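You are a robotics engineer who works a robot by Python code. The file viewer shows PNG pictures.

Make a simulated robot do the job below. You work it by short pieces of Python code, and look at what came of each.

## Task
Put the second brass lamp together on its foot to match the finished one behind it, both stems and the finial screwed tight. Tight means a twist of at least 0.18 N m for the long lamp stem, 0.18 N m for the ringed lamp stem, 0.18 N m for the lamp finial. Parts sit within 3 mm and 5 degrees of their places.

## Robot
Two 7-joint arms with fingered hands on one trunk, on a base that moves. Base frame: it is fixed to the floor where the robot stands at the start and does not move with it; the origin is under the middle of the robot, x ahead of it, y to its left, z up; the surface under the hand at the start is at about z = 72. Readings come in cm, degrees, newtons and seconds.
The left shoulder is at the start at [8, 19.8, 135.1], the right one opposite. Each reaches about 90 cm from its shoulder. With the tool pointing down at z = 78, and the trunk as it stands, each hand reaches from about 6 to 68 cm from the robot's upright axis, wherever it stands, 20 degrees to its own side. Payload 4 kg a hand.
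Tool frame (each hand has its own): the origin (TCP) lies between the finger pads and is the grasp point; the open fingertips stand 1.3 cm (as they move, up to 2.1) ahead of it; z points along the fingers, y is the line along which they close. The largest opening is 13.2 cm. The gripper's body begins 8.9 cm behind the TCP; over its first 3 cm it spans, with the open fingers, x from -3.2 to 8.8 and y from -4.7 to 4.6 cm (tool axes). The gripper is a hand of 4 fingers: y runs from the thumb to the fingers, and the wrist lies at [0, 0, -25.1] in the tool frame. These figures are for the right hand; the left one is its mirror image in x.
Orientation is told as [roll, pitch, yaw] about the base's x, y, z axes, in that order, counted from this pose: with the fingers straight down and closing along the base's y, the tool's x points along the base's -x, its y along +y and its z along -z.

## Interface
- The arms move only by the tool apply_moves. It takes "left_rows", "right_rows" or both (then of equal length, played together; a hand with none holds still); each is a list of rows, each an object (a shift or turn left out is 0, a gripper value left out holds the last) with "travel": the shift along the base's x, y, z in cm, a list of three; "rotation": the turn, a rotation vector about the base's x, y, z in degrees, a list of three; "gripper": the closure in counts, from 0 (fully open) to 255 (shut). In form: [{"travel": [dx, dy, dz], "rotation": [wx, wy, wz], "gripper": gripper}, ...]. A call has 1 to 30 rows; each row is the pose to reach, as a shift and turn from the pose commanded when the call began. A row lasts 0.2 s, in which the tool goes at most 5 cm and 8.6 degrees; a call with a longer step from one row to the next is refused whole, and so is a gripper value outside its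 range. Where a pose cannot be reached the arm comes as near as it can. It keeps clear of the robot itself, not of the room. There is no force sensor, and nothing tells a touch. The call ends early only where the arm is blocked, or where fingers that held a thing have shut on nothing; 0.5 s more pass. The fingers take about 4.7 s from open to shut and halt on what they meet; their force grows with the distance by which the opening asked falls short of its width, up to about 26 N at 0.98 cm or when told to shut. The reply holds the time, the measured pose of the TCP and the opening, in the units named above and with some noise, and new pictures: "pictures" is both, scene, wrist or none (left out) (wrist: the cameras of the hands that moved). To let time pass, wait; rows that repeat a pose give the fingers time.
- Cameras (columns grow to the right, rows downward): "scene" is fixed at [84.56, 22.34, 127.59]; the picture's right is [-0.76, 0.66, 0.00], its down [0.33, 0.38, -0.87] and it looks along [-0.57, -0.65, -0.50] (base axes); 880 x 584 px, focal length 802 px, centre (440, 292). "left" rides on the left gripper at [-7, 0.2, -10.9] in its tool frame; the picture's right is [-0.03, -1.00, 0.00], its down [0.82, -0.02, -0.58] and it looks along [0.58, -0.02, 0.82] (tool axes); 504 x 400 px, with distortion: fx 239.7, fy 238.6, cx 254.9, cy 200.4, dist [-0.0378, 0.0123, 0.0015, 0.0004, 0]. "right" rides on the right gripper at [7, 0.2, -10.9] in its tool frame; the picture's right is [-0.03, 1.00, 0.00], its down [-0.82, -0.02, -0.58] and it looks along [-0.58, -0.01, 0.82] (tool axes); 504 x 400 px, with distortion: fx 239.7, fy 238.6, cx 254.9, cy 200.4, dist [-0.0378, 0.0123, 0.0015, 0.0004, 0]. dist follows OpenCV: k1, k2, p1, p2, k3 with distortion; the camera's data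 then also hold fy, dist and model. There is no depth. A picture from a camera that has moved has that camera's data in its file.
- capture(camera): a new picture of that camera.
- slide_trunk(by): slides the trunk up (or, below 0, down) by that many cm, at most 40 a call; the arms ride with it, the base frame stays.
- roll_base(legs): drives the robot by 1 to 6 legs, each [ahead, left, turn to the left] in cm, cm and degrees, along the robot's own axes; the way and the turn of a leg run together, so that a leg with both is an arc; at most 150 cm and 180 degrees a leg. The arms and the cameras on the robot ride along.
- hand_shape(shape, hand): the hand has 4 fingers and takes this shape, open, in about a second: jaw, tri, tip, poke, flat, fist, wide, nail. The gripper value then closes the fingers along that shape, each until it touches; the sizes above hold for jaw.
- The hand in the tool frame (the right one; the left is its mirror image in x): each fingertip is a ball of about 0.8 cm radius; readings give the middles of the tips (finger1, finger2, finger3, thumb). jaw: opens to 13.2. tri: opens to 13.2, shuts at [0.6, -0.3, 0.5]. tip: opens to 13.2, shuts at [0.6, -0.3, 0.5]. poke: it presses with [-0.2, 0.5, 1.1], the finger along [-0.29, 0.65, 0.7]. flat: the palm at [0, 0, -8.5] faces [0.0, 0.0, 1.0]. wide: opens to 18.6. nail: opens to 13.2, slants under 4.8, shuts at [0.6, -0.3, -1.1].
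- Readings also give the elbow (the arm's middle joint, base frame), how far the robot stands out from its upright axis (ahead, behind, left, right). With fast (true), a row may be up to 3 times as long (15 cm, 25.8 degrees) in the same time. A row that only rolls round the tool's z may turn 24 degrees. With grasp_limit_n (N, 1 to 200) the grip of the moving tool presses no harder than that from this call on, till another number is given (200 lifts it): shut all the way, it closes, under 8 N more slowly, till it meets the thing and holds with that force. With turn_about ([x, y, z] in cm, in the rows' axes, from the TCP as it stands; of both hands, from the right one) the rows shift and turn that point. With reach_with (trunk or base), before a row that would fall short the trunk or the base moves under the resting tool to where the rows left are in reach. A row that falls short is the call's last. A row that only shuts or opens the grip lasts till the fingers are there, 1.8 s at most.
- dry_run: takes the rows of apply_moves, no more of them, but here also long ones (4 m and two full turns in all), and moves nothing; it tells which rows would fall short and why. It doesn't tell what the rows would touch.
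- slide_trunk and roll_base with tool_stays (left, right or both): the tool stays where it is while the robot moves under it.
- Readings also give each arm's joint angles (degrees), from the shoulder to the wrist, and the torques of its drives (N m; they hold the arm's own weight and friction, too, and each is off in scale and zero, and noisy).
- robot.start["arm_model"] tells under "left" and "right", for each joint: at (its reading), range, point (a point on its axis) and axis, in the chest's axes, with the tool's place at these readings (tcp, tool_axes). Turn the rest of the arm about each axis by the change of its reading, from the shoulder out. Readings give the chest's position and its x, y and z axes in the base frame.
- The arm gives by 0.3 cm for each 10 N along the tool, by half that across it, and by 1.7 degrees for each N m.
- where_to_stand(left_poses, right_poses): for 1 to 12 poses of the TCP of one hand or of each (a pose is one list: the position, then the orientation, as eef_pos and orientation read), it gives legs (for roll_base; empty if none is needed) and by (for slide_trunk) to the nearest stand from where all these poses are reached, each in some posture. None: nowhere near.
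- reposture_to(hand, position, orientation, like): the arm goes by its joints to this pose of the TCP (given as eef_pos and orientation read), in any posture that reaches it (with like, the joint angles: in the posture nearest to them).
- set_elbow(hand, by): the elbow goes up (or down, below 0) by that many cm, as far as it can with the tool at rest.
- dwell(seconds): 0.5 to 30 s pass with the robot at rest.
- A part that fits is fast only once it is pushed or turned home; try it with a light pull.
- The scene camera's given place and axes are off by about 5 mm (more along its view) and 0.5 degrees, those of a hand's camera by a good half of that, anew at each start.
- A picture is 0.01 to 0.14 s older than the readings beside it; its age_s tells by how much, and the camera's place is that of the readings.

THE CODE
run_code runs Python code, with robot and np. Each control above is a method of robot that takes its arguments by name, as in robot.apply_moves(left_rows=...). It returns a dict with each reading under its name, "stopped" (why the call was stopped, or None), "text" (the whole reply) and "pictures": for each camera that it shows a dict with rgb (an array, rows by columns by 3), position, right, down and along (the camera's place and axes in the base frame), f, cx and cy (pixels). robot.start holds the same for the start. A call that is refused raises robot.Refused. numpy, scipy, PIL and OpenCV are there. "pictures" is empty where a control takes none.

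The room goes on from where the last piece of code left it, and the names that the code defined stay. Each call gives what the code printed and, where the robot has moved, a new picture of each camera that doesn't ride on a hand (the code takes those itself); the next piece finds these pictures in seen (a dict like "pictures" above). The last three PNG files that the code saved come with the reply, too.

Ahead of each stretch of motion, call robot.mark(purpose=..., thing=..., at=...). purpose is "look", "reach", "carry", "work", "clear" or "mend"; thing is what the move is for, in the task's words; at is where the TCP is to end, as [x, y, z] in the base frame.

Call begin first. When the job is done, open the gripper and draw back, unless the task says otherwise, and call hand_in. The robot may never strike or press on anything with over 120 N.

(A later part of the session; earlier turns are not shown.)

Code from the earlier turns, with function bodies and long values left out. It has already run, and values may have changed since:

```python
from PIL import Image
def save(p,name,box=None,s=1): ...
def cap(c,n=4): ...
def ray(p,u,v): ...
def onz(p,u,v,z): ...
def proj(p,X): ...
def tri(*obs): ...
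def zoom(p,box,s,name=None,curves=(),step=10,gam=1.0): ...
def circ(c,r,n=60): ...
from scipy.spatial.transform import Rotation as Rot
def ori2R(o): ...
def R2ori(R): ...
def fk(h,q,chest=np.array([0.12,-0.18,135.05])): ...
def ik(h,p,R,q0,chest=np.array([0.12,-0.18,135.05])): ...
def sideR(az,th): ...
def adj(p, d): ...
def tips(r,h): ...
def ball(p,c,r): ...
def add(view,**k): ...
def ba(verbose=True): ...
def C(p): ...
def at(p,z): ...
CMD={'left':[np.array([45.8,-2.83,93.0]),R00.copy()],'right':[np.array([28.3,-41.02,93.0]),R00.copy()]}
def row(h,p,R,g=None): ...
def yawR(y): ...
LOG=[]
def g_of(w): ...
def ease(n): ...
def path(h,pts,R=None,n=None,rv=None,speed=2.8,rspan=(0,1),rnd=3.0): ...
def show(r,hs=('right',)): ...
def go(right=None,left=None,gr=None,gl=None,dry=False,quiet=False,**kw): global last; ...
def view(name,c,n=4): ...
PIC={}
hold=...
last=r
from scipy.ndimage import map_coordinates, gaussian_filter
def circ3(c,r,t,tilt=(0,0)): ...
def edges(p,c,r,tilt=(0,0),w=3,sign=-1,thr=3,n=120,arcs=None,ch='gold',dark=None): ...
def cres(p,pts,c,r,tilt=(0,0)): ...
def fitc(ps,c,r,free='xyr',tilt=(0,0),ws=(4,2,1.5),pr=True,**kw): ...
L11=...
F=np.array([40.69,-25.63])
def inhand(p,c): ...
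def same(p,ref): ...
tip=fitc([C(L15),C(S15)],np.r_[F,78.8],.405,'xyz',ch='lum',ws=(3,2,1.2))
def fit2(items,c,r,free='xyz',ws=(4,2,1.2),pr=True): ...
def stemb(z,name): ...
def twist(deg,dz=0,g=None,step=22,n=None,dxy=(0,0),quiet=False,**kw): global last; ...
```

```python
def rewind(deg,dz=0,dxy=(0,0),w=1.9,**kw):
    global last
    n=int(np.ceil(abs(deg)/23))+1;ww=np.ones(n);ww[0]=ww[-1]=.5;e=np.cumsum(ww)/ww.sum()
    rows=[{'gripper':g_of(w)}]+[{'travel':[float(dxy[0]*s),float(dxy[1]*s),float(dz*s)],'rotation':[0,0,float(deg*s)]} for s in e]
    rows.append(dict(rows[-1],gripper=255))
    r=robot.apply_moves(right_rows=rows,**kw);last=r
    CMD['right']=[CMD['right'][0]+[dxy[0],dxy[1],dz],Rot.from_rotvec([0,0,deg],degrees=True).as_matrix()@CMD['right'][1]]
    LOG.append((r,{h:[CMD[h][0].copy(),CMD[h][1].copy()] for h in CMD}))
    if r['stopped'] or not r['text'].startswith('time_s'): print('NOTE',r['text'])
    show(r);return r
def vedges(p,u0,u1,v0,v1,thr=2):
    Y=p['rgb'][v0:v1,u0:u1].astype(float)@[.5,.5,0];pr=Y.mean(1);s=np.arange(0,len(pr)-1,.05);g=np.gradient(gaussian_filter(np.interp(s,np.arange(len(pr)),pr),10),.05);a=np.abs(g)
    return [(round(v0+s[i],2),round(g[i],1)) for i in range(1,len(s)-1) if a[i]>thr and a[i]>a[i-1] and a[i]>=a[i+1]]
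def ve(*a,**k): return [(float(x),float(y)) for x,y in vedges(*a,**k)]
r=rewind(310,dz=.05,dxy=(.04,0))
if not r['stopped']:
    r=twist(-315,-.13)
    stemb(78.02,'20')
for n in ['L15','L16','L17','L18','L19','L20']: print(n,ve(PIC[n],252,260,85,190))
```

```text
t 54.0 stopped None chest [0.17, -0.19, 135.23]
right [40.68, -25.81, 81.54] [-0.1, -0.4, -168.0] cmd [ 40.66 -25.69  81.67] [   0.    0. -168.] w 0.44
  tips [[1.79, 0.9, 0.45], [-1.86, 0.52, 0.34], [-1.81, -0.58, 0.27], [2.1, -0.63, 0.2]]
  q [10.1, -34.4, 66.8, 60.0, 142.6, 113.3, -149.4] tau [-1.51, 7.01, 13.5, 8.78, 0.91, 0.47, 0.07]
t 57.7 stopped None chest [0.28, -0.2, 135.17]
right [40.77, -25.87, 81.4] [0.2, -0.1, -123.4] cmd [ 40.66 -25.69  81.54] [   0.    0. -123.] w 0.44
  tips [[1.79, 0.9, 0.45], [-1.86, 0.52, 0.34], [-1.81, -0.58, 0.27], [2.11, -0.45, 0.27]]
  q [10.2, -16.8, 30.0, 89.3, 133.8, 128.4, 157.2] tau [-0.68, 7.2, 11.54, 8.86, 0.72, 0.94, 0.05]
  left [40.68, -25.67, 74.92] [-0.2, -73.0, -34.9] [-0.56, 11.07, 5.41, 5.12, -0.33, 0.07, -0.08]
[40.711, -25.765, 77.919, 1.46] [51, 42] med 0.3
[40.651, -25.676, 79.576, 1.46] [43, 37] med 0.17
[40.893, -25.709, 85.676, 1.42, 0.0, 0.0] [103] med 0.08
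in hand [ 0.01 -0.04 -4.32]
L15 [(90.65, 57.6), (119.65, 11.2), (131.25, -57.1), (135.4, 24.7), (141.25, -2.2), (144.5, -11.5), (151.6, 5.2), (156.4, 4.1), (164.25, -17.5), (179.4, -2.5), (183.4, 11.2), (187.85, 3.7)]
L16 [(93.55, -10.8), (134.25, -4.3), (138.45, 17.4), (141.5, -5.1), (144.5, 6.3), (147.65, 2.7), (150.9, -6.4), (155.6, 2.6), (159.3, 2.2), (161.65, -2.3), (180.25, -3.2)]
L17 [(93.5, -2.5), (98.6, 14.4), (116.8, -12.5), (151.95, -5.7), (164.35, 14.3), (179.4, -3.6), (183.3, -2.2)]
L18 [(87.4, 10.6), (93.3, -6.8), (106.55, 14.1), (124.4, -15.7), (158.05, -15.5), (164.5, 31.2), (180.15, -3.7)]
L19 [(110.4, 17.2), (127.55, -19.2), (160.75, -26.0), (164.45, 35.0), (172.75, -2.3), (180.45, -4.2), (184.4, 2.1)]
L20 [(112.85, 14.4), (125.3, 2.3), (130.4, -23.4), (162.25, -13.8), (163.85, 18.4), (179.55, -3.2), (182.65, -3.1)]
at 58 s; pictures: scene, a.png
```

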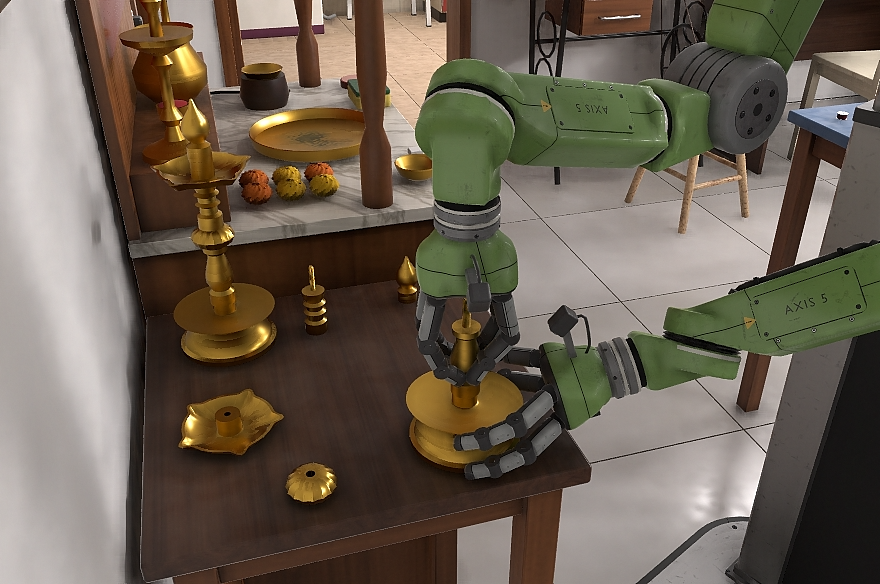

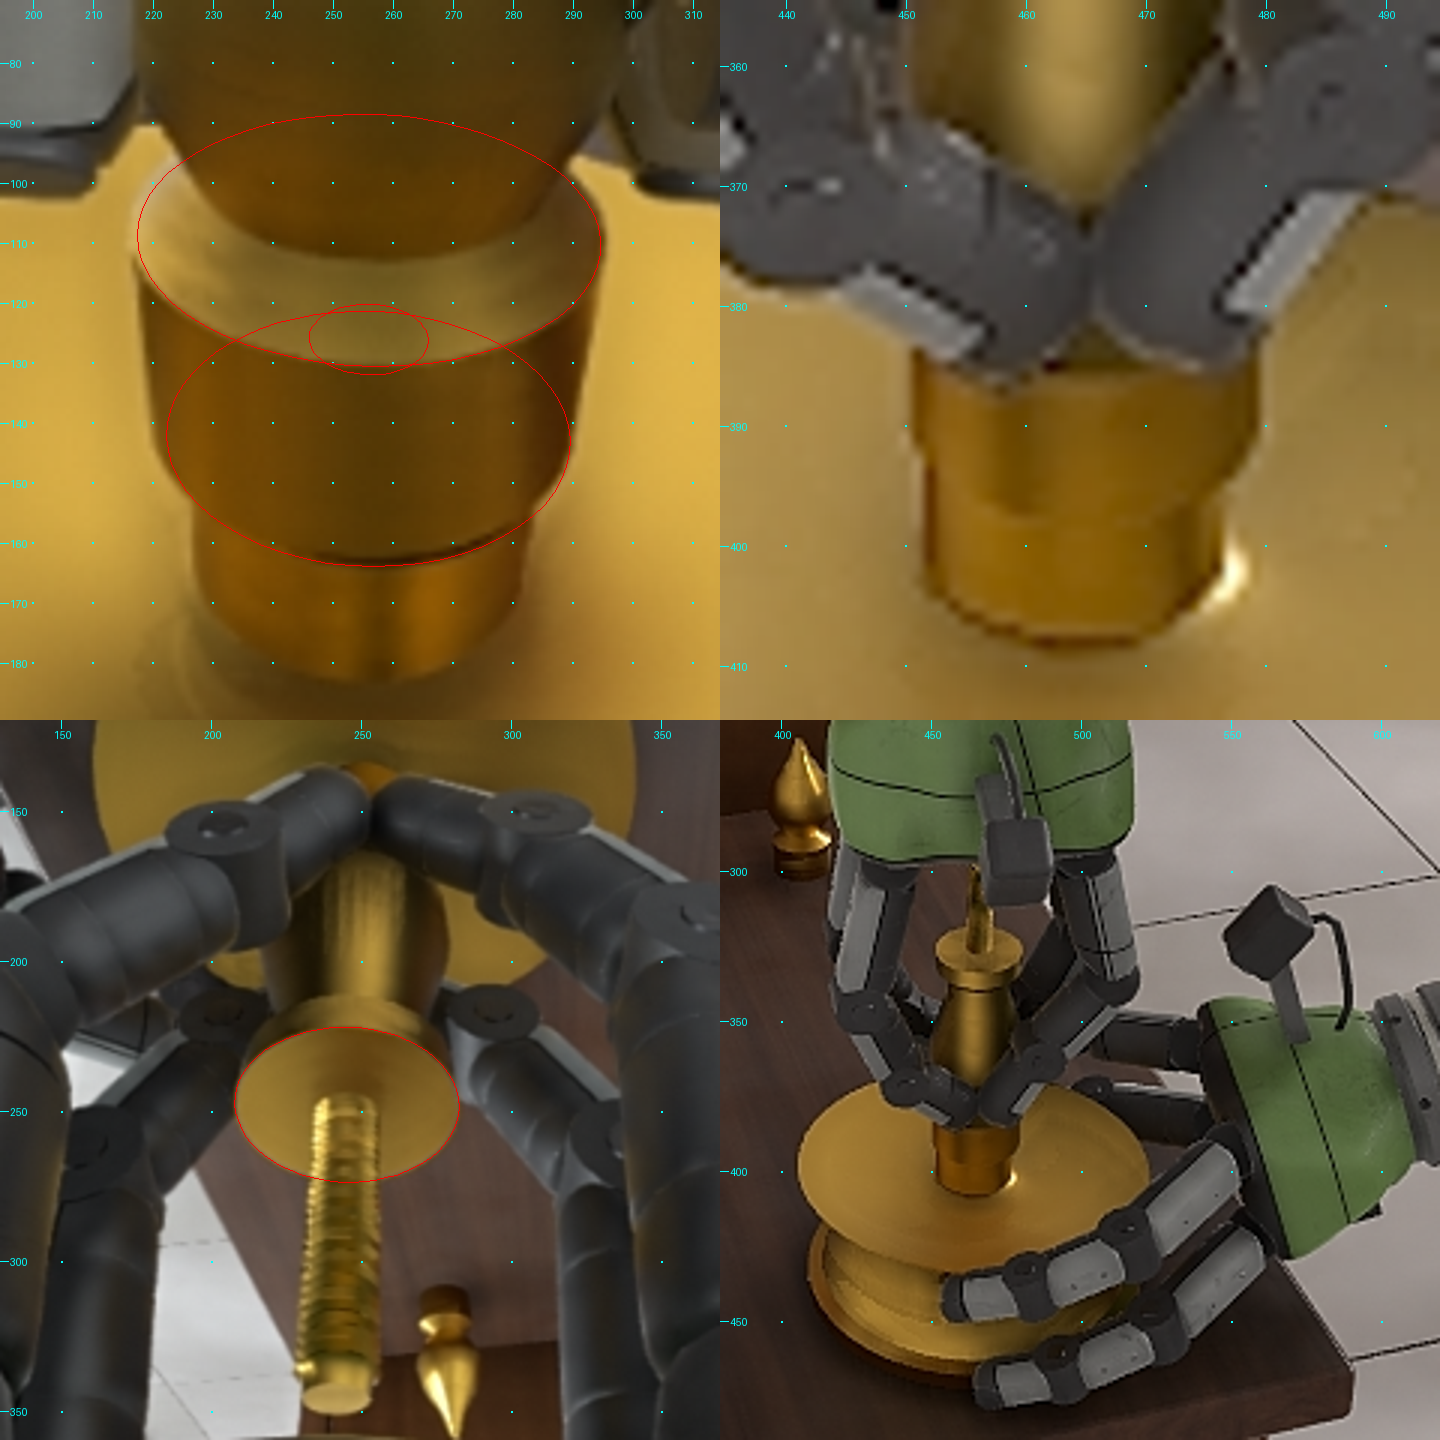

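```python
def jac(h,q):
    p0,R0_,_=fk(h,q);J=np.zeros((6,7))
    for i in range(7):
        dq=np.array(q,float);dq[i]+=.01;p,R,_=fk(h,dq);J[:3,i]=(p-p0)/100/np.radians(.01);J[3:,i]=Rot.from_matrix(R@R0_.T).as_rotvec()/np.radians(.01)
    return J
def lateral(r):
    J=jac('right',r['right_joint angles']);t=np.array(r['right_joint torques'])-[.15,0,0,0,0,-.03,0.01];i=[0,4,5,6];w=np.array([1/.3,1/.08,1/.08,1/.03])
    return np.linalg.lstsq(J[[0,1,5]][:,i].T*w[:,None],t[i]*w,rcond=None)[0]
for r_,c_ in LOG[-6:]: print('Fx,Fy,Mz on lamp',lateral(r_))
fl_=lateral(last);dxy=-fl_[:2]*0.018;print(dxy)
r=rewind(315,dz=.2,dxy=dxy);print(lateral(r))
if not r['stopped']:
    r=twist(-315,-.13);print(lateral(r))
    stemb(77.9,'21')
for n in ['L21']: print(n,ve(PIC[n],252,260,85,190))
f=fitc([C(PIC['L21']),C(PIC['S21'])],np.r_[F,76.9],6.04,'xyzab',ws=(6,3,1.5))
```

```text
Fx,Fy,Mz on lamp [ 1.03  0.31 -0.06]
Fx,Fy,Mz on lamp [ 1.06 -0.05  0.03]
Fx,Fy,Mz on lamp [-0.09  1.27 -0.  ]
Fx,Fy,Mz on lamp [-2.15  1.8  -0.05]
Fx,Fy,Mz on lamp [ 0.83  3.71 -0.06]
Fx,Fy,Mz on lamp [-2.67  3.46 -0.04]
[ 0.05 -0.06]
t 63.5 stopped None chest [0.09, -0.18, 135.23]
right [40.74, -25.6, 81.72] [-0.2, -0.3, -167.8] cmd [ 40.71 -25.75  81.74] [   0.    0. -168.] w 0.65
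  tips [[1.73, 0.98, 0.39], [-1.83, 0.79, 0.36], [-1.89, -0.66, 0.6], [2.04, -0.71, 0.43]]
  q [10.2, -34.6, 67.6, 59.5, 142.7, 113.4, -149.5] tau [-0.14, 8.51, 14.09, 8.35, 0.1, -0.13, 0.03]
[ 1.05  0.28 -0.02]
t 67.8 stopped None chest [0.09, -0.21, 135.26]
right [40.8, -25.63, 81.58] [-0.3, 0.0, -123.0] cmd [ 40.71 -25.75  81.61] [   0.    0. -123.] w 0.59
  tips [[1.73, 0.98, 0.39], [-1.83, 0.79, 0.36], [-1.89, -0.66, 0.6], [1.97, -0.85, 0.38]]
  q [10.2, -15.9, 28.9, 90.0, 133.3, 129.4, 156.2] tau [-0.98, 8.99, 12.57, 9.34, 0.54, 0.0, -0.03]
  left [40.67, -25.68, 74.95] [-0.1, -73.0, -35.0] [-0.55, 10.02, 4.74, 4.63, -0.33, 0.12, 0.02]
[2.46 1.89 0.04]
[40.723, -25.744, 77.856, 1.46] [48, 44] med 0.18
[40.684, -25.699, 79.417, 1.46] [44, 46] med 0.18
[40.734, -25.674, 85.498, 1.42, 0.0, 0.0] [104] med 0.08
in hand [-0.03  0.06 -3.99]
L21 [(117.35, 17.3), (127.0, 2.4), (134.4, -26.2), (165.6, 6.6), (179.6, -2.4), (183.3, -3.6)]
[40.764, -25.759, 76.922, 6.04, 1.734, -3.476] [69, 71] med 0.16
at 68 s; pictures: scene, a.png
```

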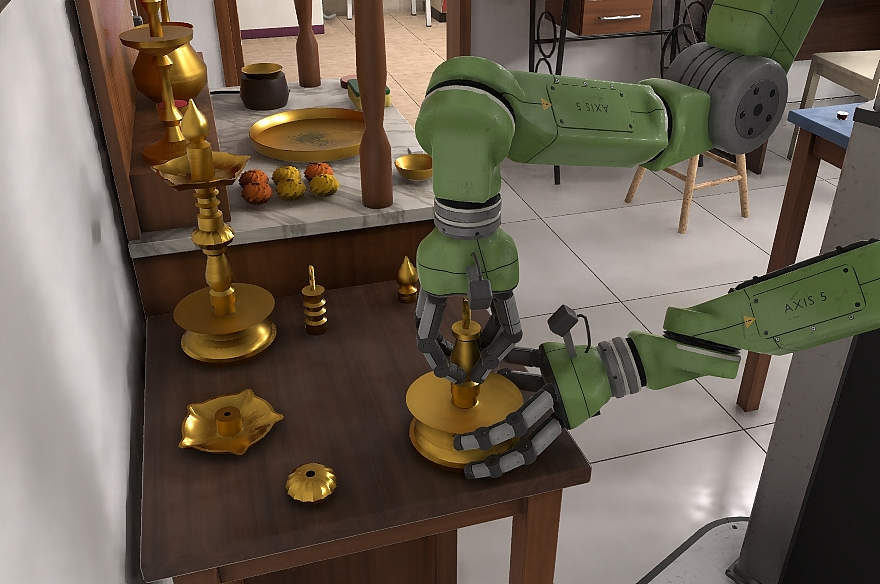

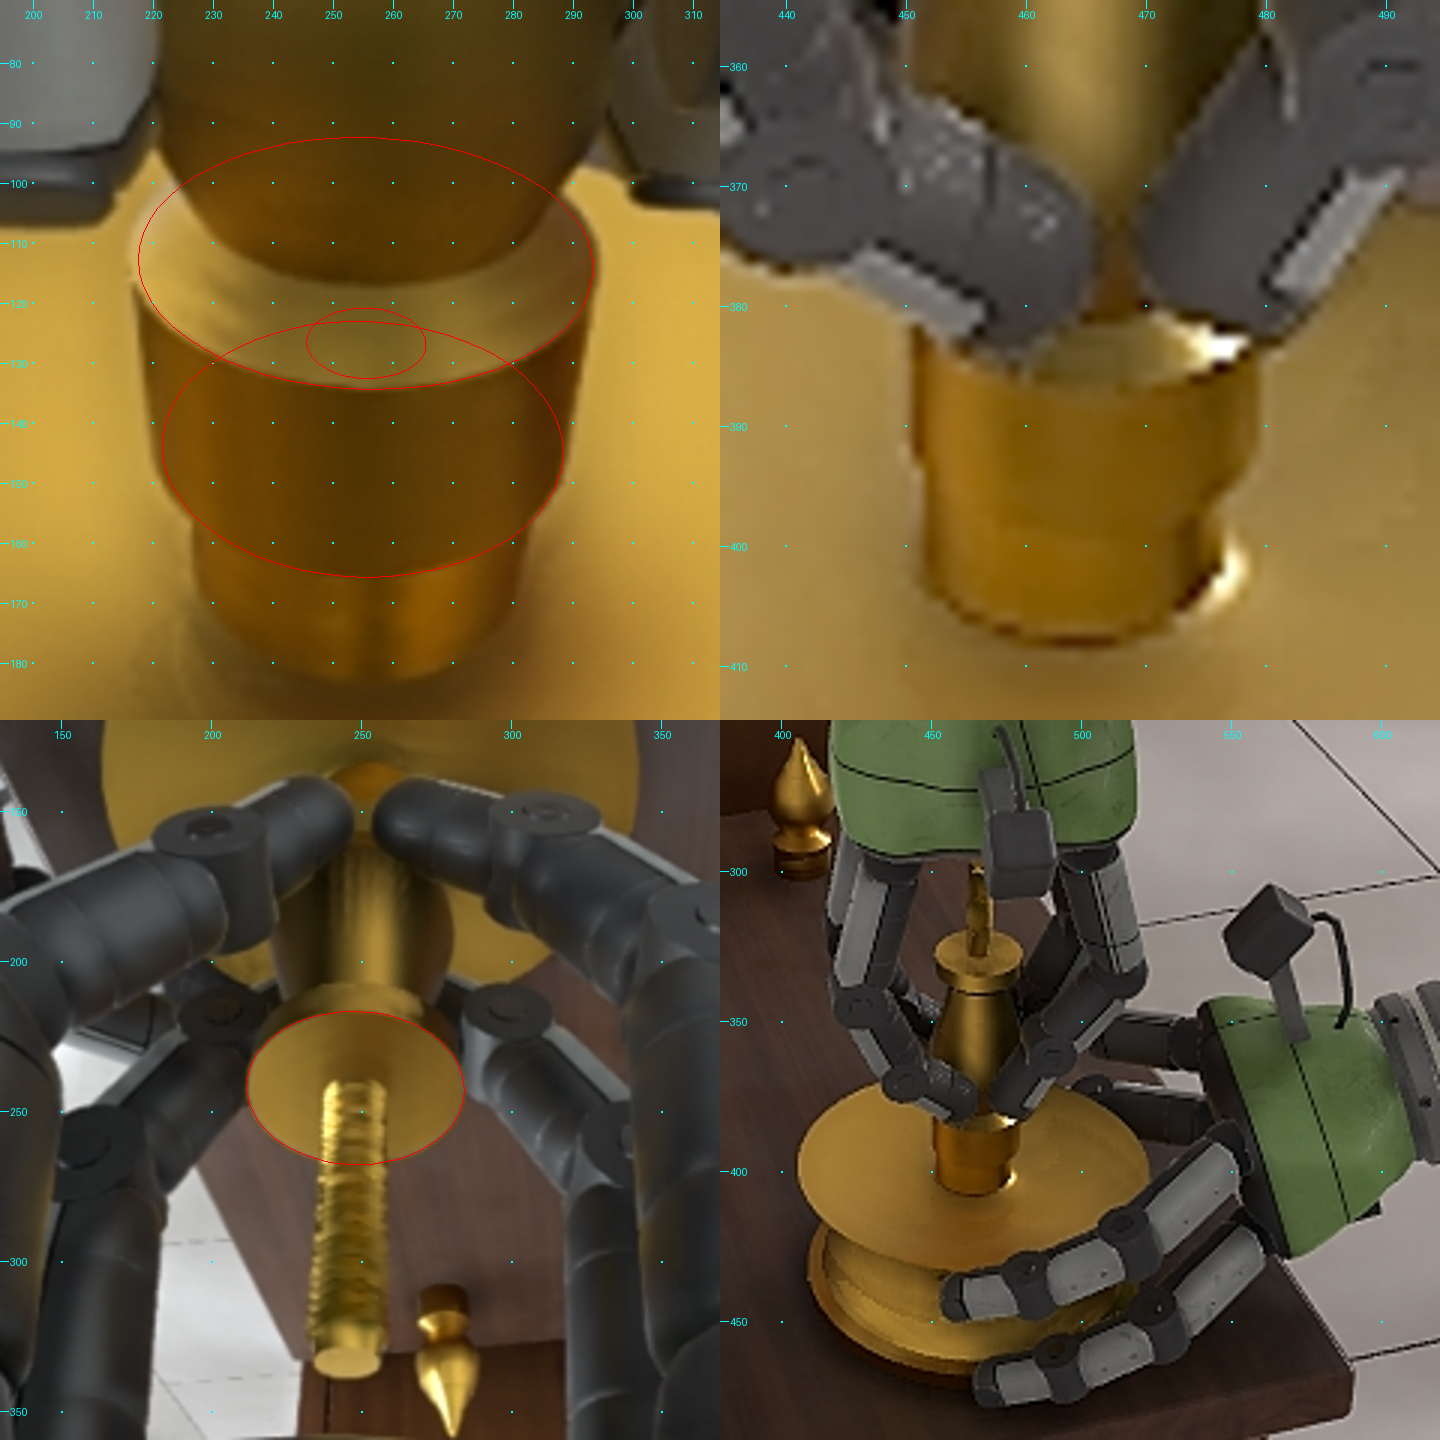

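```python
robot.mark(purpose='work',thing='long lamp stem',at=[40.7,-25.75,81.4])
r=go(left=hold('left'),gl=g_of(12.5))
r=rewind(315,dz=-.1,dxy=(0,0));print(lateral(r))
view('L22','left');view('S22','scene')
f=fitc([C(PIC['L22']),C(PIC['S22'])],np.r_[F,76.9],6.04,'xyzab',ws=(6,3,1.5))
if not r['stopped'] and np.abs(f[4:]).max()<1.2:
    r=twist(-130,-.05);print(lateral(r))
stemb(77.85,'23')
for n in ['L22','L23']: print(n,ve(PIC[n],252,260,85,190))
```

```text
t 69.3 stopped None chest [0.31, -0.22, 135.25]
left [40.66, -25.76, 74.89] [-0.1, -73.0, -34.9] cmd [ 40.82 -25.72  74.82] [  0. -73. -35.] w 12.67
  tips [[-1.75, 7.04, 0.63], [1.83, 7.2, 0.62], [1.78, -7.11, 0.64], [-1.87, -7.11, 0.45]]
  q [-67.7, 21.1, -13.9, 46.3, 54.2, 40.5, 30.2] tau [-0.81, 11.27, 5.33, 5.41, -0.52, 0.35, -0.05]
t 75.0 stopped None chest [0.35, -0.23, 135.22]
right [40.79, -25.54, 81.5] [-0.1, -0.1, -168.0] cmd [ 40.71 -25.75  81.51] [   0.    0. -168.] w 0.8
  tips [[1.85, 0.94, 0.4], [-1.78, 0.91, 0.27], [-1.8, -0.89, 0.49], [1.99, -0.6, 0.22]]
  q [10.0, -34.4, 67.1, 59.6, 142.9, 112.9, -149.1] tau [-0.81, 6.9, 12.75, 7.56, 0.67, 0.48, -0.01]
[-0.49  2.81  0.02]
[40.782, -25.74, 76.823, 6.04, 0.093, -0.349] [94, 72] med 0.11
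t 76.8 stopped None chest [0.3, -0.24, 135.26]
right [40.69, -25.74, 81.39] [0.0, -0.1, 62.0] cmd [ 40.71 -25.75  81.46] [ 0.  0. 62.] w 0.72
  tips [[1.82, 0.85, 0.34], [-1.84, 0.78, 0.31], [-1.8, -0.89, 0.49], [2.04, -0.45, 0.17]]
  q [10.2, -27.8, 52.1, 72.6, 139.5, 119.6, -22.8] tau [-1.16, 8.71, 13.43, 8.99, 0.46, 0.29, 0.06]
  left [40.65, -25.75, 74.88] [0.0, -73.0, -35.0] [-0.59, 11.35, 5.33, 5.55, -0.45, 0.29, -0.11]
[ 0.38  2.08 -0.04]
[40.726, -25.747, 77.793, 1.46] [48, 39] med 0.22
[40.633, -25.66, 79.414, 1.46] [42, 38] med 0.2
[40.689, -25.709, 85.529, 1.42, 0.0, 0.0] [80] med 0.1
in hand [-0.1   0.03 -4.12]
L22 [(95.4, 6.9), (117.85, 10.9), (126.6, 3.4), (133.6, -16.1), (165.55, 5.9), (171.55, -2.5), (179.45, -3.6)]
L23 [(117.55, 12.0), (134.5, -25.6), (165.75, 4.8), (170.7, -2.8), (178.7, -4.1), (183.4, -5.4)]
at 77 s; pictures: scene, a.png
```

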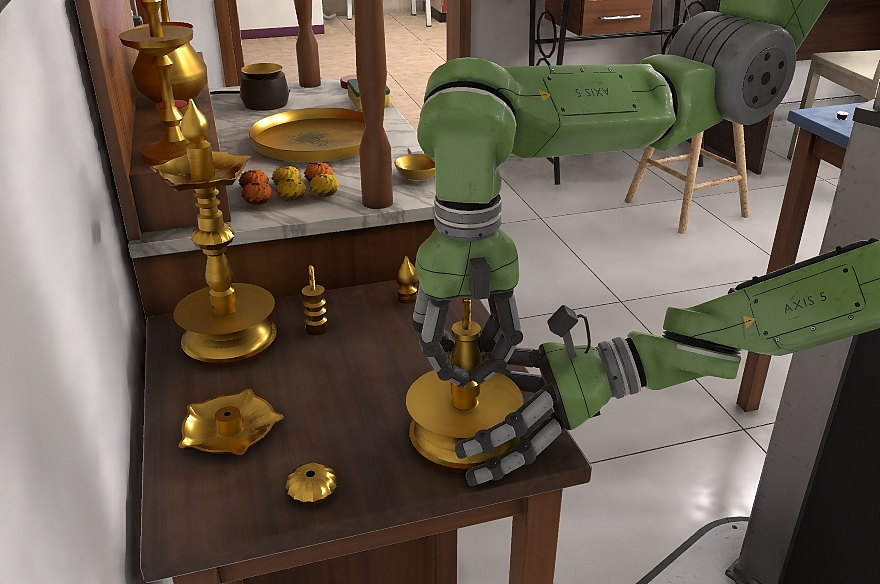

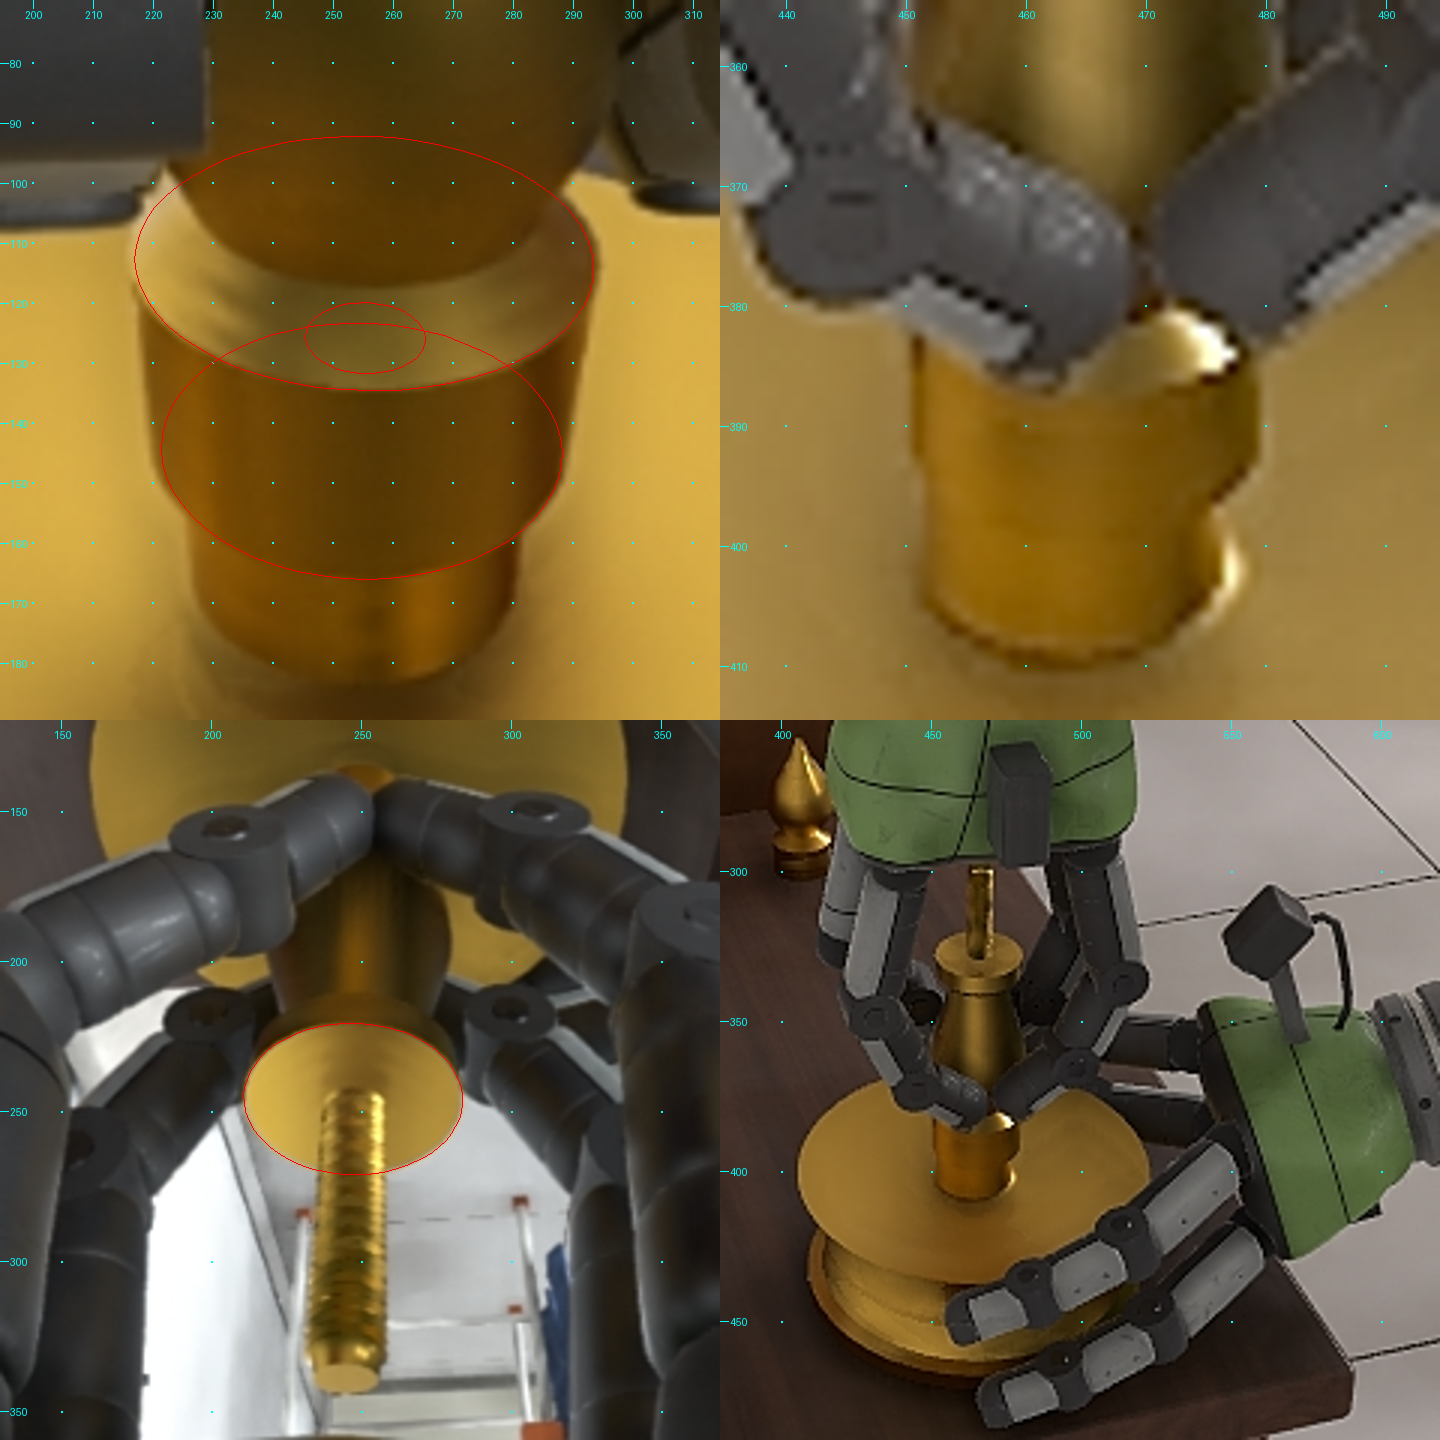

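```python
def t7(r): return r['right_joint torques'][6]
for i in range(6):
    if last['right_joint angles'][6]>135: break
    r=twist(-30,-.012,quiet=True);print(r['time_s'],r['right_orientation'],R2ori(CMD['right'][1])[2].round(1),r['right_joint torques'],r['right_fingertips'],r['right_eef_pos'])
    if abs(t7(r))>.12 or r['stopped']: break
stemb(77.8,'24')
print(ve(PIC['L24'],252,260,85,190))
```

```text
78.1 [0.2, -0.3, 32.3] 32.0 [-0.62, 10.03, 14.99, 9.73, 0.29, 0.13, 0.03] [[1.82, 0.85, 0.34], [-1.84, 0.78, 0.31], [-1.8, -0.89, 0.49], [2.04, -0.45, 0.17]] [40.69, -25.73, 81.38]
79.0 [0.1, -0.1, 1.8] 2.0 [0.54, 10.57, 15.13, 10.42, 0.02, -0.11, 0.07] [[1.82, 0.81, 0.35], [-1.84, 0.78, 0.31], [-1.8, -0.89, 0.49], [2.04, -0.45, 0.17]] [40.7, -25.72, 81.38]
79.8 [0.1, -0.2, -28.1] -28.0 [-0.13, 11.23, 15.38, 10.34, 0.03, -0.29, 0.03] [[1.82, 0.75, 0.29], [-1.84, 0.78, 0.31], [-1.8, -0.89, 0.49], [2.04, -0.45, 0.17]] [40.71, -25.72, 81.37]
80.7 [0.0, -0.1, -58.0] -58.0 [0.96, 10.69, 14.95, 10.37, -0.29, -0.27, 0.05] [[1.86, 0.78, 0.4], [-1.84, 0.78, 0.31], [-1.8, -0.89, 0.49], [2.04, -0.45, 0.17]] [40.73, -25.72, 81.35]
81.6 [-0.4, -0.1, -88.3] -88.0 [0.41, 10.83, 14.5, 10.33, -0.34, -0.22, 0.03] [[1.85, 0.78, 0.34], [-1.84, 0.78, 0.31], [-1.8, -0.89, 0.49], [2.04, -0.45, 0.17]] [40.74, -25.73, 81.34]
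82.3 [-0.3, -0.2, -118.1] -118.0 [0.61, 11.08, 14.51, 10.19, -0.32, -0.22, 0.0] [[1.85, 0.78, 0.34], [-1.84, 0.78, 0.31], [-1.8, -0.89, 0.49], [2.04, -0.45, 0.17]] [40.83, -25.74, 81.43]
[40.721, -25.728, 77.728, 1.46] [47, 39] med 0.23
[40.649, -25.655, 79.331, 1.46] [43, 48] med 0.19
[40.904, -25.726, 85.391, 1.42, 0.0, 0.0] [100] med 0.09
in hand [-0.13 -0.01 -4.07]
[(117.35, -2.2), (120.0, 16.4), (124.85, 2.5), (136.65, -24.5), (168.1, 3.7), (171.4, -2.8), (176.45, 2.1), (179.45, -3.8)]
at 82 s; pictures: scene, a.png
```

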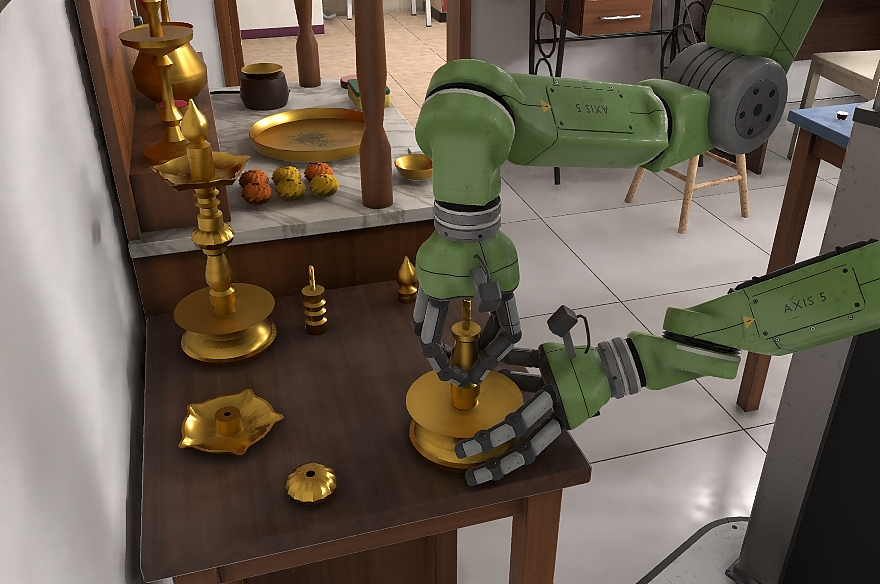

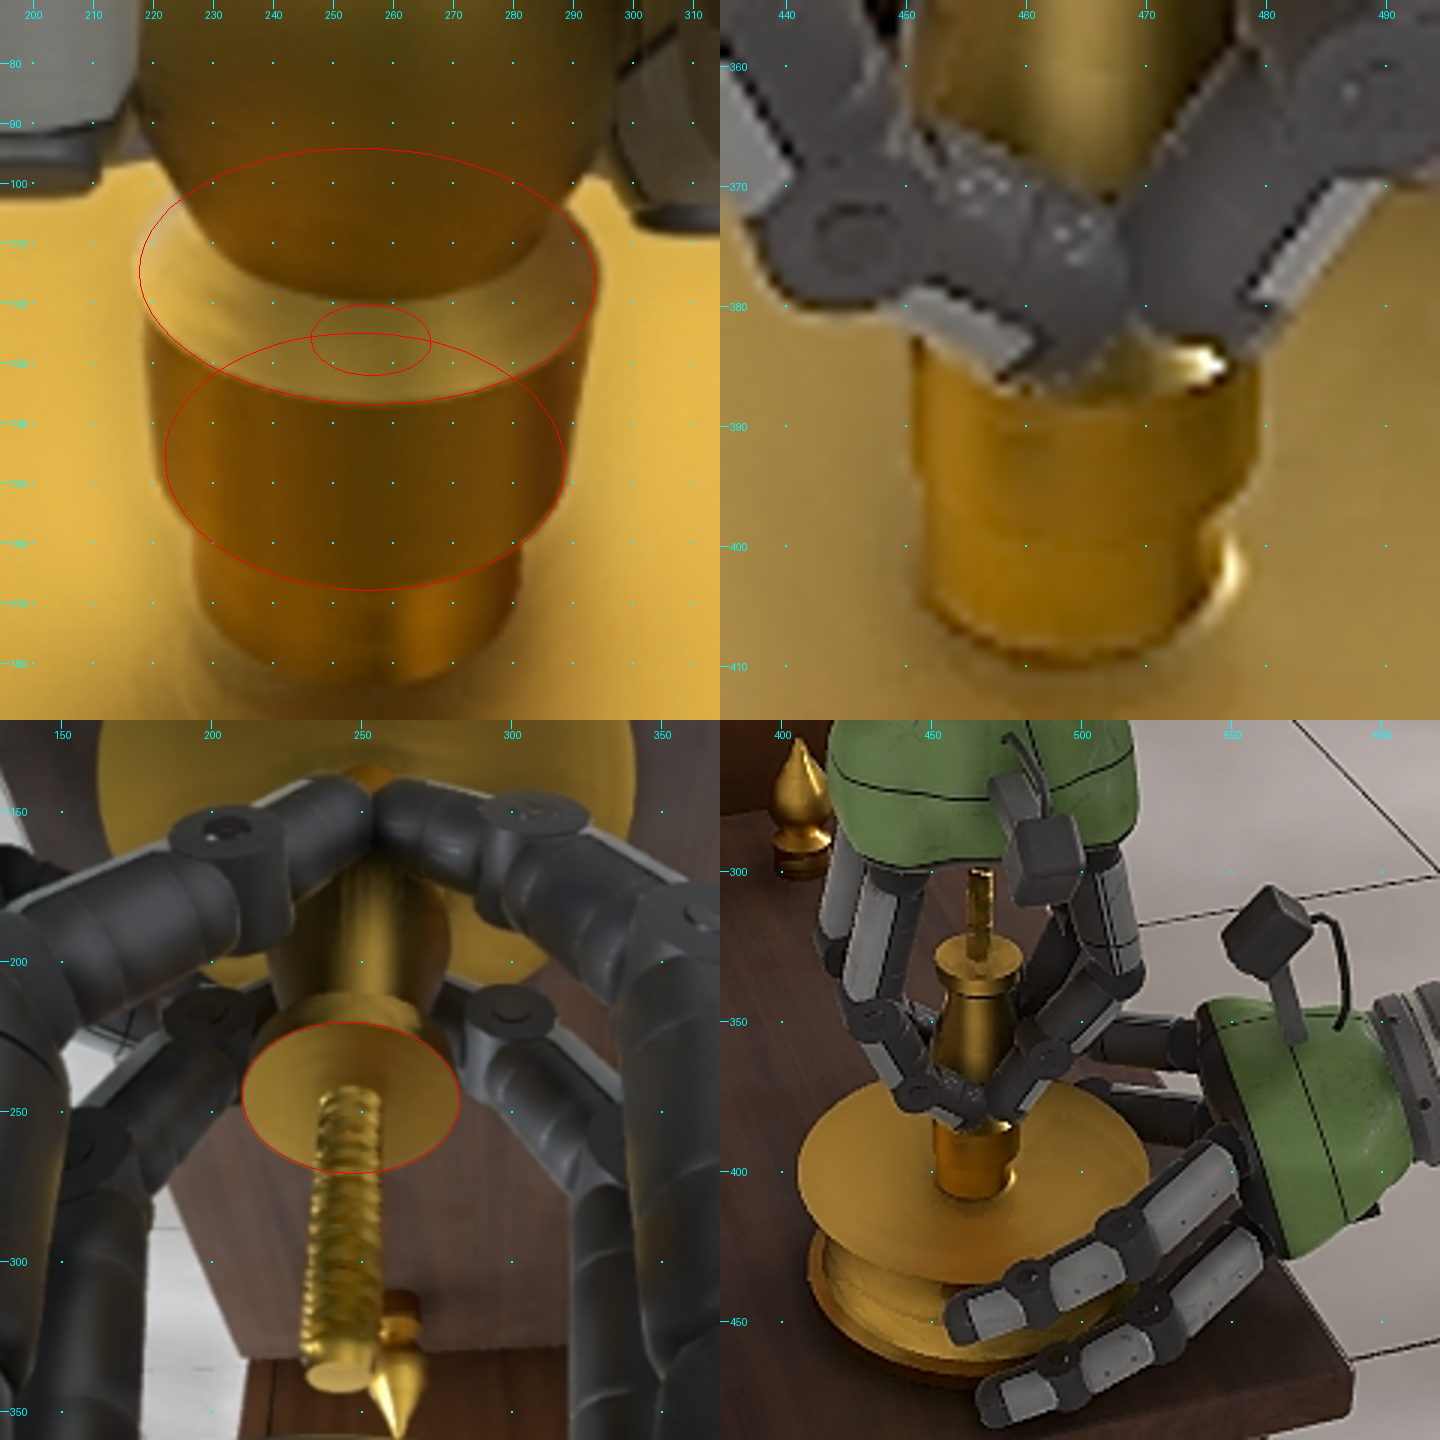

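```python
print(ve(L11,250,258,110,300),'\n',ve(PIC['L24'],251,259,110,300,thr=1))
def zedge(p,v,r,axis):
    # height at which the ray through (255,v) meets the near side of a cylinder round the axis
    o,d=ray(C(p),255,v);a=d[:2]@d[:2];b=2*d[:2]@(o[:2]-axis);c=((o[:2]-axis)**2).sum()-r*r;t=(-b-np.sqrt(b*b-4*a*c))/2/a;return o[2]+t*d[2]
pa=fitc([C(L11)],[36.72,-24.47,76.86],6.04,'xyz');ha=fitc([C(L11)],np.r_[pa[:2],77.72],1.3,'zr',ch='lum',sign=0,thr=1.5,ws=(3,1.5))
print('hub top over rim',ha[2]-pa[2])
for n,v in [('L22',165.3),('L23',165.75),('L24',168.1)]:
    pb=fitc([C(PIC[n])],[40.78,-25.74,76.82],6.04,'xyz');print(n,zedge(PIC[n],v,1.46,pb[:2])-pb[2])
```

```text
[(118.55, 10.4), (129.85, -61.2), (133.85, 34.3), (136.7, -14.0), (140.35, 2.5), (142.6, -7.4), (146.3, 7.8), (148.5, -10.6), (155.3, 6.0), (162.7, -10.8), (171.25, -2.0), (179.05, -4.2), (182.9, 10.4), (190.3, 5.7), (193.35, 6.6), (197.1, 2.9), (202.4, 3.7), (287.7, -58.3)] 
 [(117.15, -2.2), (119.85, 16.9), (125.15, 2.6), (130.8, 1.6), (133.7, 1.5), (136.6, -24.9), (168.0, 3.7), (171.4, -2.4), (176.45, 1.8), (179.5, -3.7), (192.75, 2.0), (194.4, 1.9), (198.7, 1.6), (203.45, 1.9), (205.45, 1.1), (210.75, 1.4), (213.85, 1.4), (216.0, 1.6), (220.85, 1.2), (224.25, 1.2), (248.95, -1.2), (253.75, -1.3), (255.55, -1.6), (258.45, -1.4), (261.45, -1.5), (265.85, -1.2), (266.95, -1.2), (274.4, -2.0), (289.35, -7.1), (291.6, 1.9), (296.65, -1.6), (298.05, -1.7)]
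[36.733, -24.46, 76.855, 6.04, 0.0, 0.0] [120] med 0.22
[36.733, -24.46, 77.765, 1.31, 0.0, 0.0] [107] med 0.17
hub top over rim 0.9098296107444384
[40.786, -25.725, 76.831, 6.04, 0.0, 0.0] [94] med 0.22
L22 1.0032611503211655
[40.776, -25.731, 76.827, 6.04, 0.0, 0.0] [92] med 0.23
L23 0.9501560956482962
[40.788, -25.716, 76.834, 6.04, 0.0, 0.0] [93] med 0.24
L24 0.8316250702838488
at 82 s; pictures: none, as the robot has not moved
```

```python
r=rewind(240,dz=-.05);print(lateral(r))
def steps(n,deg,dz,thr,lim=140):
    for i in range(n):
        if last['right_joint angles'][6]>lim: break
        r=twist(deg,dz,quiet=True);print(r['time_s'],r['right_orientation'],R2ori(CMD['right'][1])[2].round(1),r['right_joint torques'],r['right_fingertips'],r['right_eef_pos'])
        if abs(t7(r))>thr or r['stopped']: break
steps(4,-23,-.008,.12)
stemb(77.75,'25')
print(ve(PIC['L25'],252,260,85,190))
```

```text
t 87.2 stopped None chest [0.23, -0.16, 135.2]
right [40.72, -25.83, 81.29] [0.1, -0.2, 122.1] cmd [ 40.71 -25.75  81.34] [  0.   0. 122.] w 0.68
  tips [[1.75, 0.87, 0.37], [-1.79, 0.69, 0.3], [-1.8, -0.89, 0.49], [1.99, -0.63, 0.27]]
  q [10.3, -31.4, 59.8, 66.2, 141.2, 116.4, -81.2] tau [0.06, 6.8, 12.72, 8.2, -0.06, 0.14, -0.01]
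[-1.24  0.03  0.02]
88.0 [0.0, -0.3, 98.7] 99.0 [0.88, 8.14, 13.9, 8.47, -0.61, -0.12, 0.0] [[1.75, 0.87, 0.37], [-1.79, 0.68, 0.39], [-1.79, -1.0, 0.5], [2.0, -0.76, 0.33]] [40.72, -25.8, 81.33]
88.9 [0.0, -0.4, 76.0] 76.0 [0.54, 9.45, 14.58, 9.42, -0.65, -0.28, -0.01] [[1.75, 0.87, 0.37], [-1.79, 0.68, 0.39], [-1.72, -0.9, 0.37], [2.03, -0.59, 0.32]] [40.75, -25.78, 81.3]
89.8 [0.2, -0.2, 52.8] 53.0 [0.73, 9.67, 14.47, 9.79, -0.62, -0.79, 0.06] [[1.75, 0.87, 0.37], [-1.76, 0.71, 0.3], [-1.72, -0.9, 0.37], [2.03, -0.59, 0.32]] [40.67, -25.73, 81.32]
90.6 [0.0, -0.3, 29.9] 30.0 [0.8, 9.27, 14.21, 8.95, -0.68, -0.35, -0.01] [[1.75, 0.87, 0.37], [-1.76, 0.71, 0.3], [-1.72, -0.9, 0.37], [2.03, -0.59, 0.32]] [40.68, -25.72, 81.32]
[40.72, -25.735, 77.692, 1.46] [48, 40] med 0.2
[40.704, -25.706, 79.232, 1.46] [44, 49] med 0.16
[40.64, -25.67, 85.379, 1.42, 0.0, 0.0] [60] med 0.07
in hand [-0.09  0.   -4.08]
[(105.5, 9.8), (108.4, -2.3), (121.05, 16.6), (126.15, 2.3), (137.55, -25.9), (168.3, 5.2), (179.5, -3.1), (181.35, -3.1)]
at 91 s; pictures: scene, a.png
```

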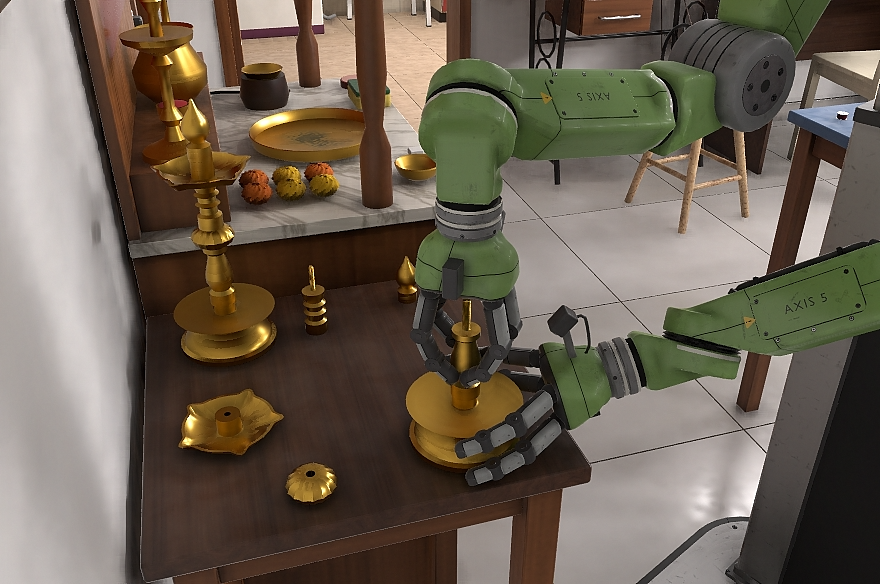

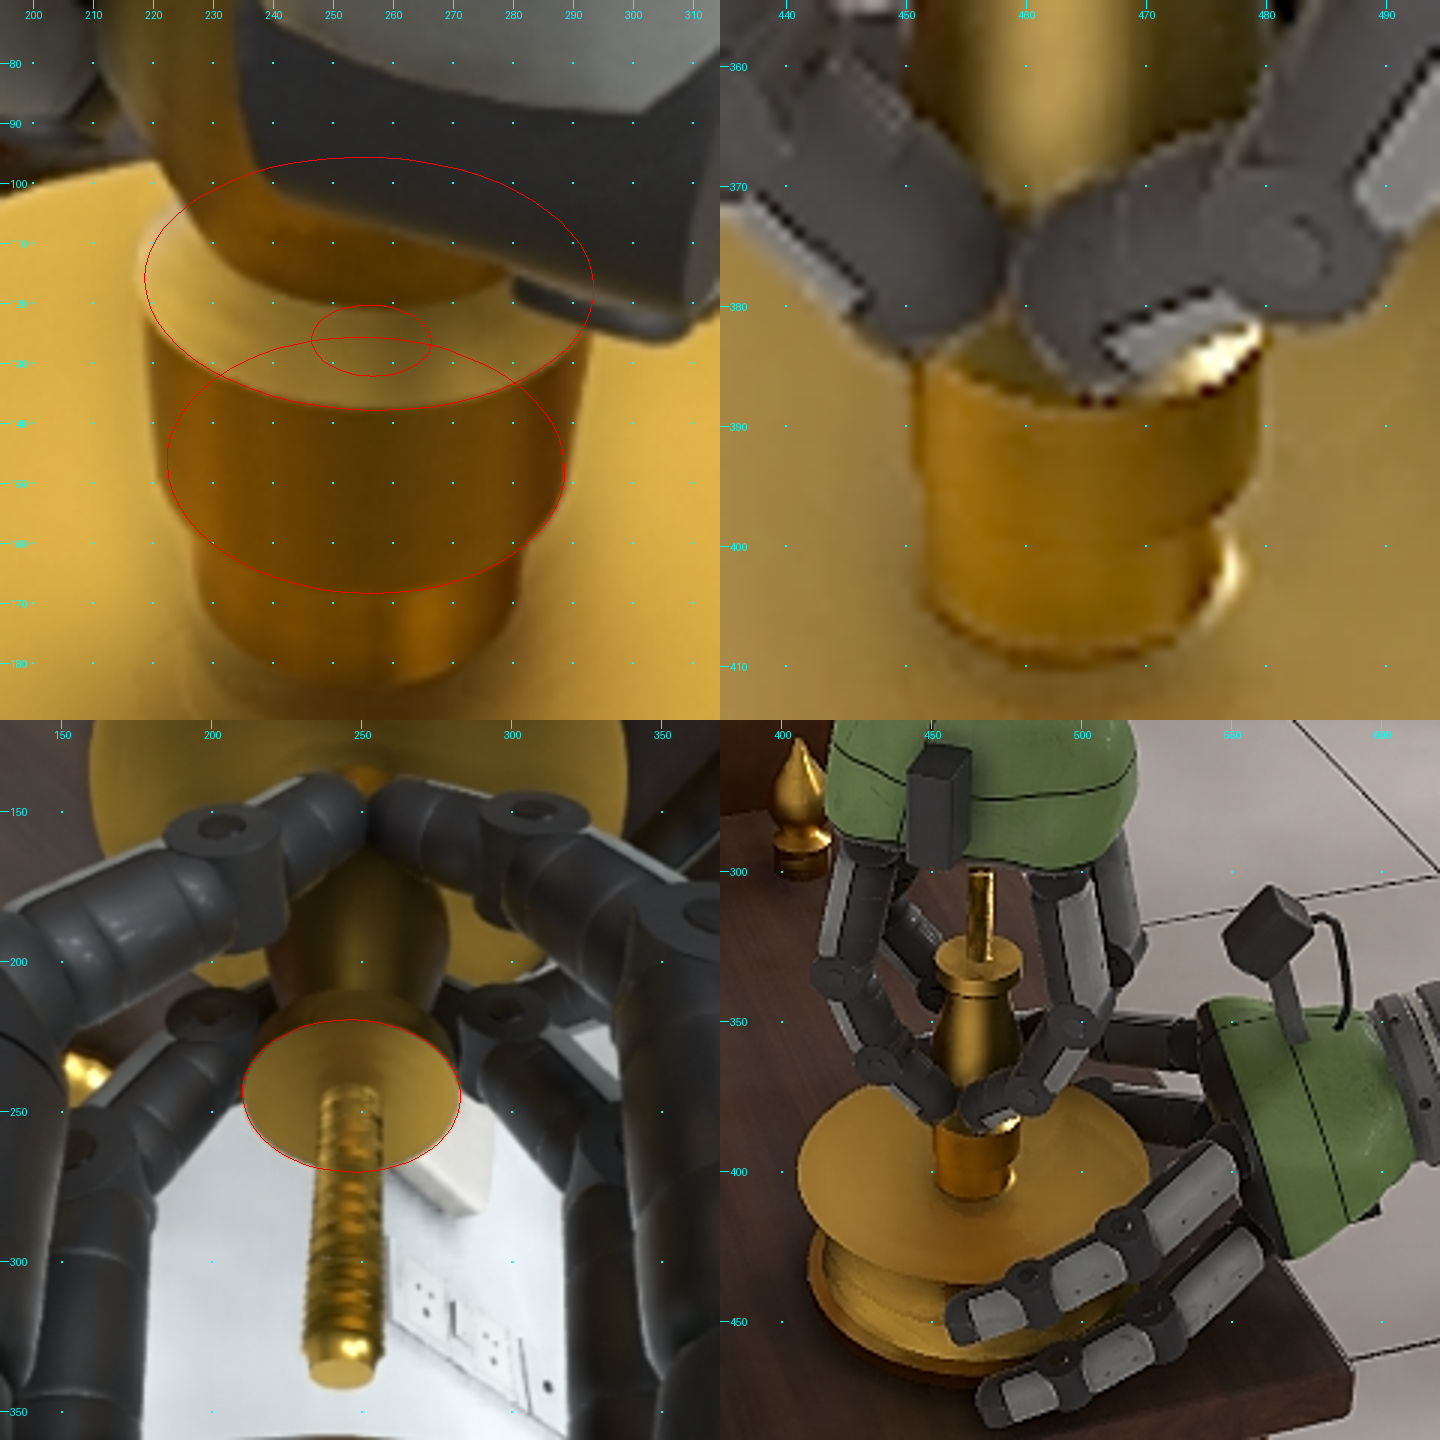

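```python
steps(4,-38,-.014,.12,lim=128)
stemb(77.7,'26')
print(ve(PIC['L26'],252,260,85,190),last['right_joint angles'])
```

```text
91.4 [0.2, -0.1, -8.3] -8.0 [1.86, 9.11, 14.15, 10.23, -0.78, -0.43, 0.05] [[1.75, 0.87, 0.37], [-1.76, 0.71, 0.3], [-1.72, -0.9, 0.37], [2.03, -0.59, 0.32]] [40.72, -25.73, 81.32]
92.2 [0.0, 0.0, -46.2] -46.0 [0.55, 7.92, 12.48, 8.45, -0.69, 0.12, 0.02] [[1.75, 0.87, 0.37], [-1.76, 0.71, 0.3], [-1.72, -0.9, 0.37], [2.03, -0.59, 0.32]] [40.89, -25.65, 81.3]
93.1 [0.0, -0.3, -84.0] -84.0 [0.2, 8.08, 12.1, 8.31, -0.08, 0.29, 0.05] [[1.75, 0.87, 0.37], [-1.76, 0.71, 0.3], [-1.72, -0.9, 0.37], [2.03, -0.59, 0.32]] [40.9, -25.68, 81.28]
94.0 [-0.1, -0.5, -121.7] -122.0 [0.21, 8.12, 11.74, 8.55, 0.27, 0.59, 0.29] [[1.79, 0.73, 0.3], [-1.76, 0.71, 0.3], [-1.81, -0.83, 0.44], [2.04, -0.36, 0.19]] [40.84, -25.75, 81.22]
[40.685, -25.708, 77.642, 1.46] [43, 31] med 0.26
[40.615, -25.616, 79.244, 1.46] [43, 51] med 0.16
[40.887, -25.675, 85.34, 1.42, 0.0, 0.0] [100] med 0.1
in hand [-0.11 -0.07 -4.08]
[(122.65, 16.6), (127.05, 2.5), (139.55, -32.6), (170.4, 8.7), (178.75, -2.1), (181.1, -2.5), (184.55, -7.1)] [9.8, -15.8, 28.7, 89.8, 133.2, 128.9, 155.4]
at 94 s; pictures: scene, a.png
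```

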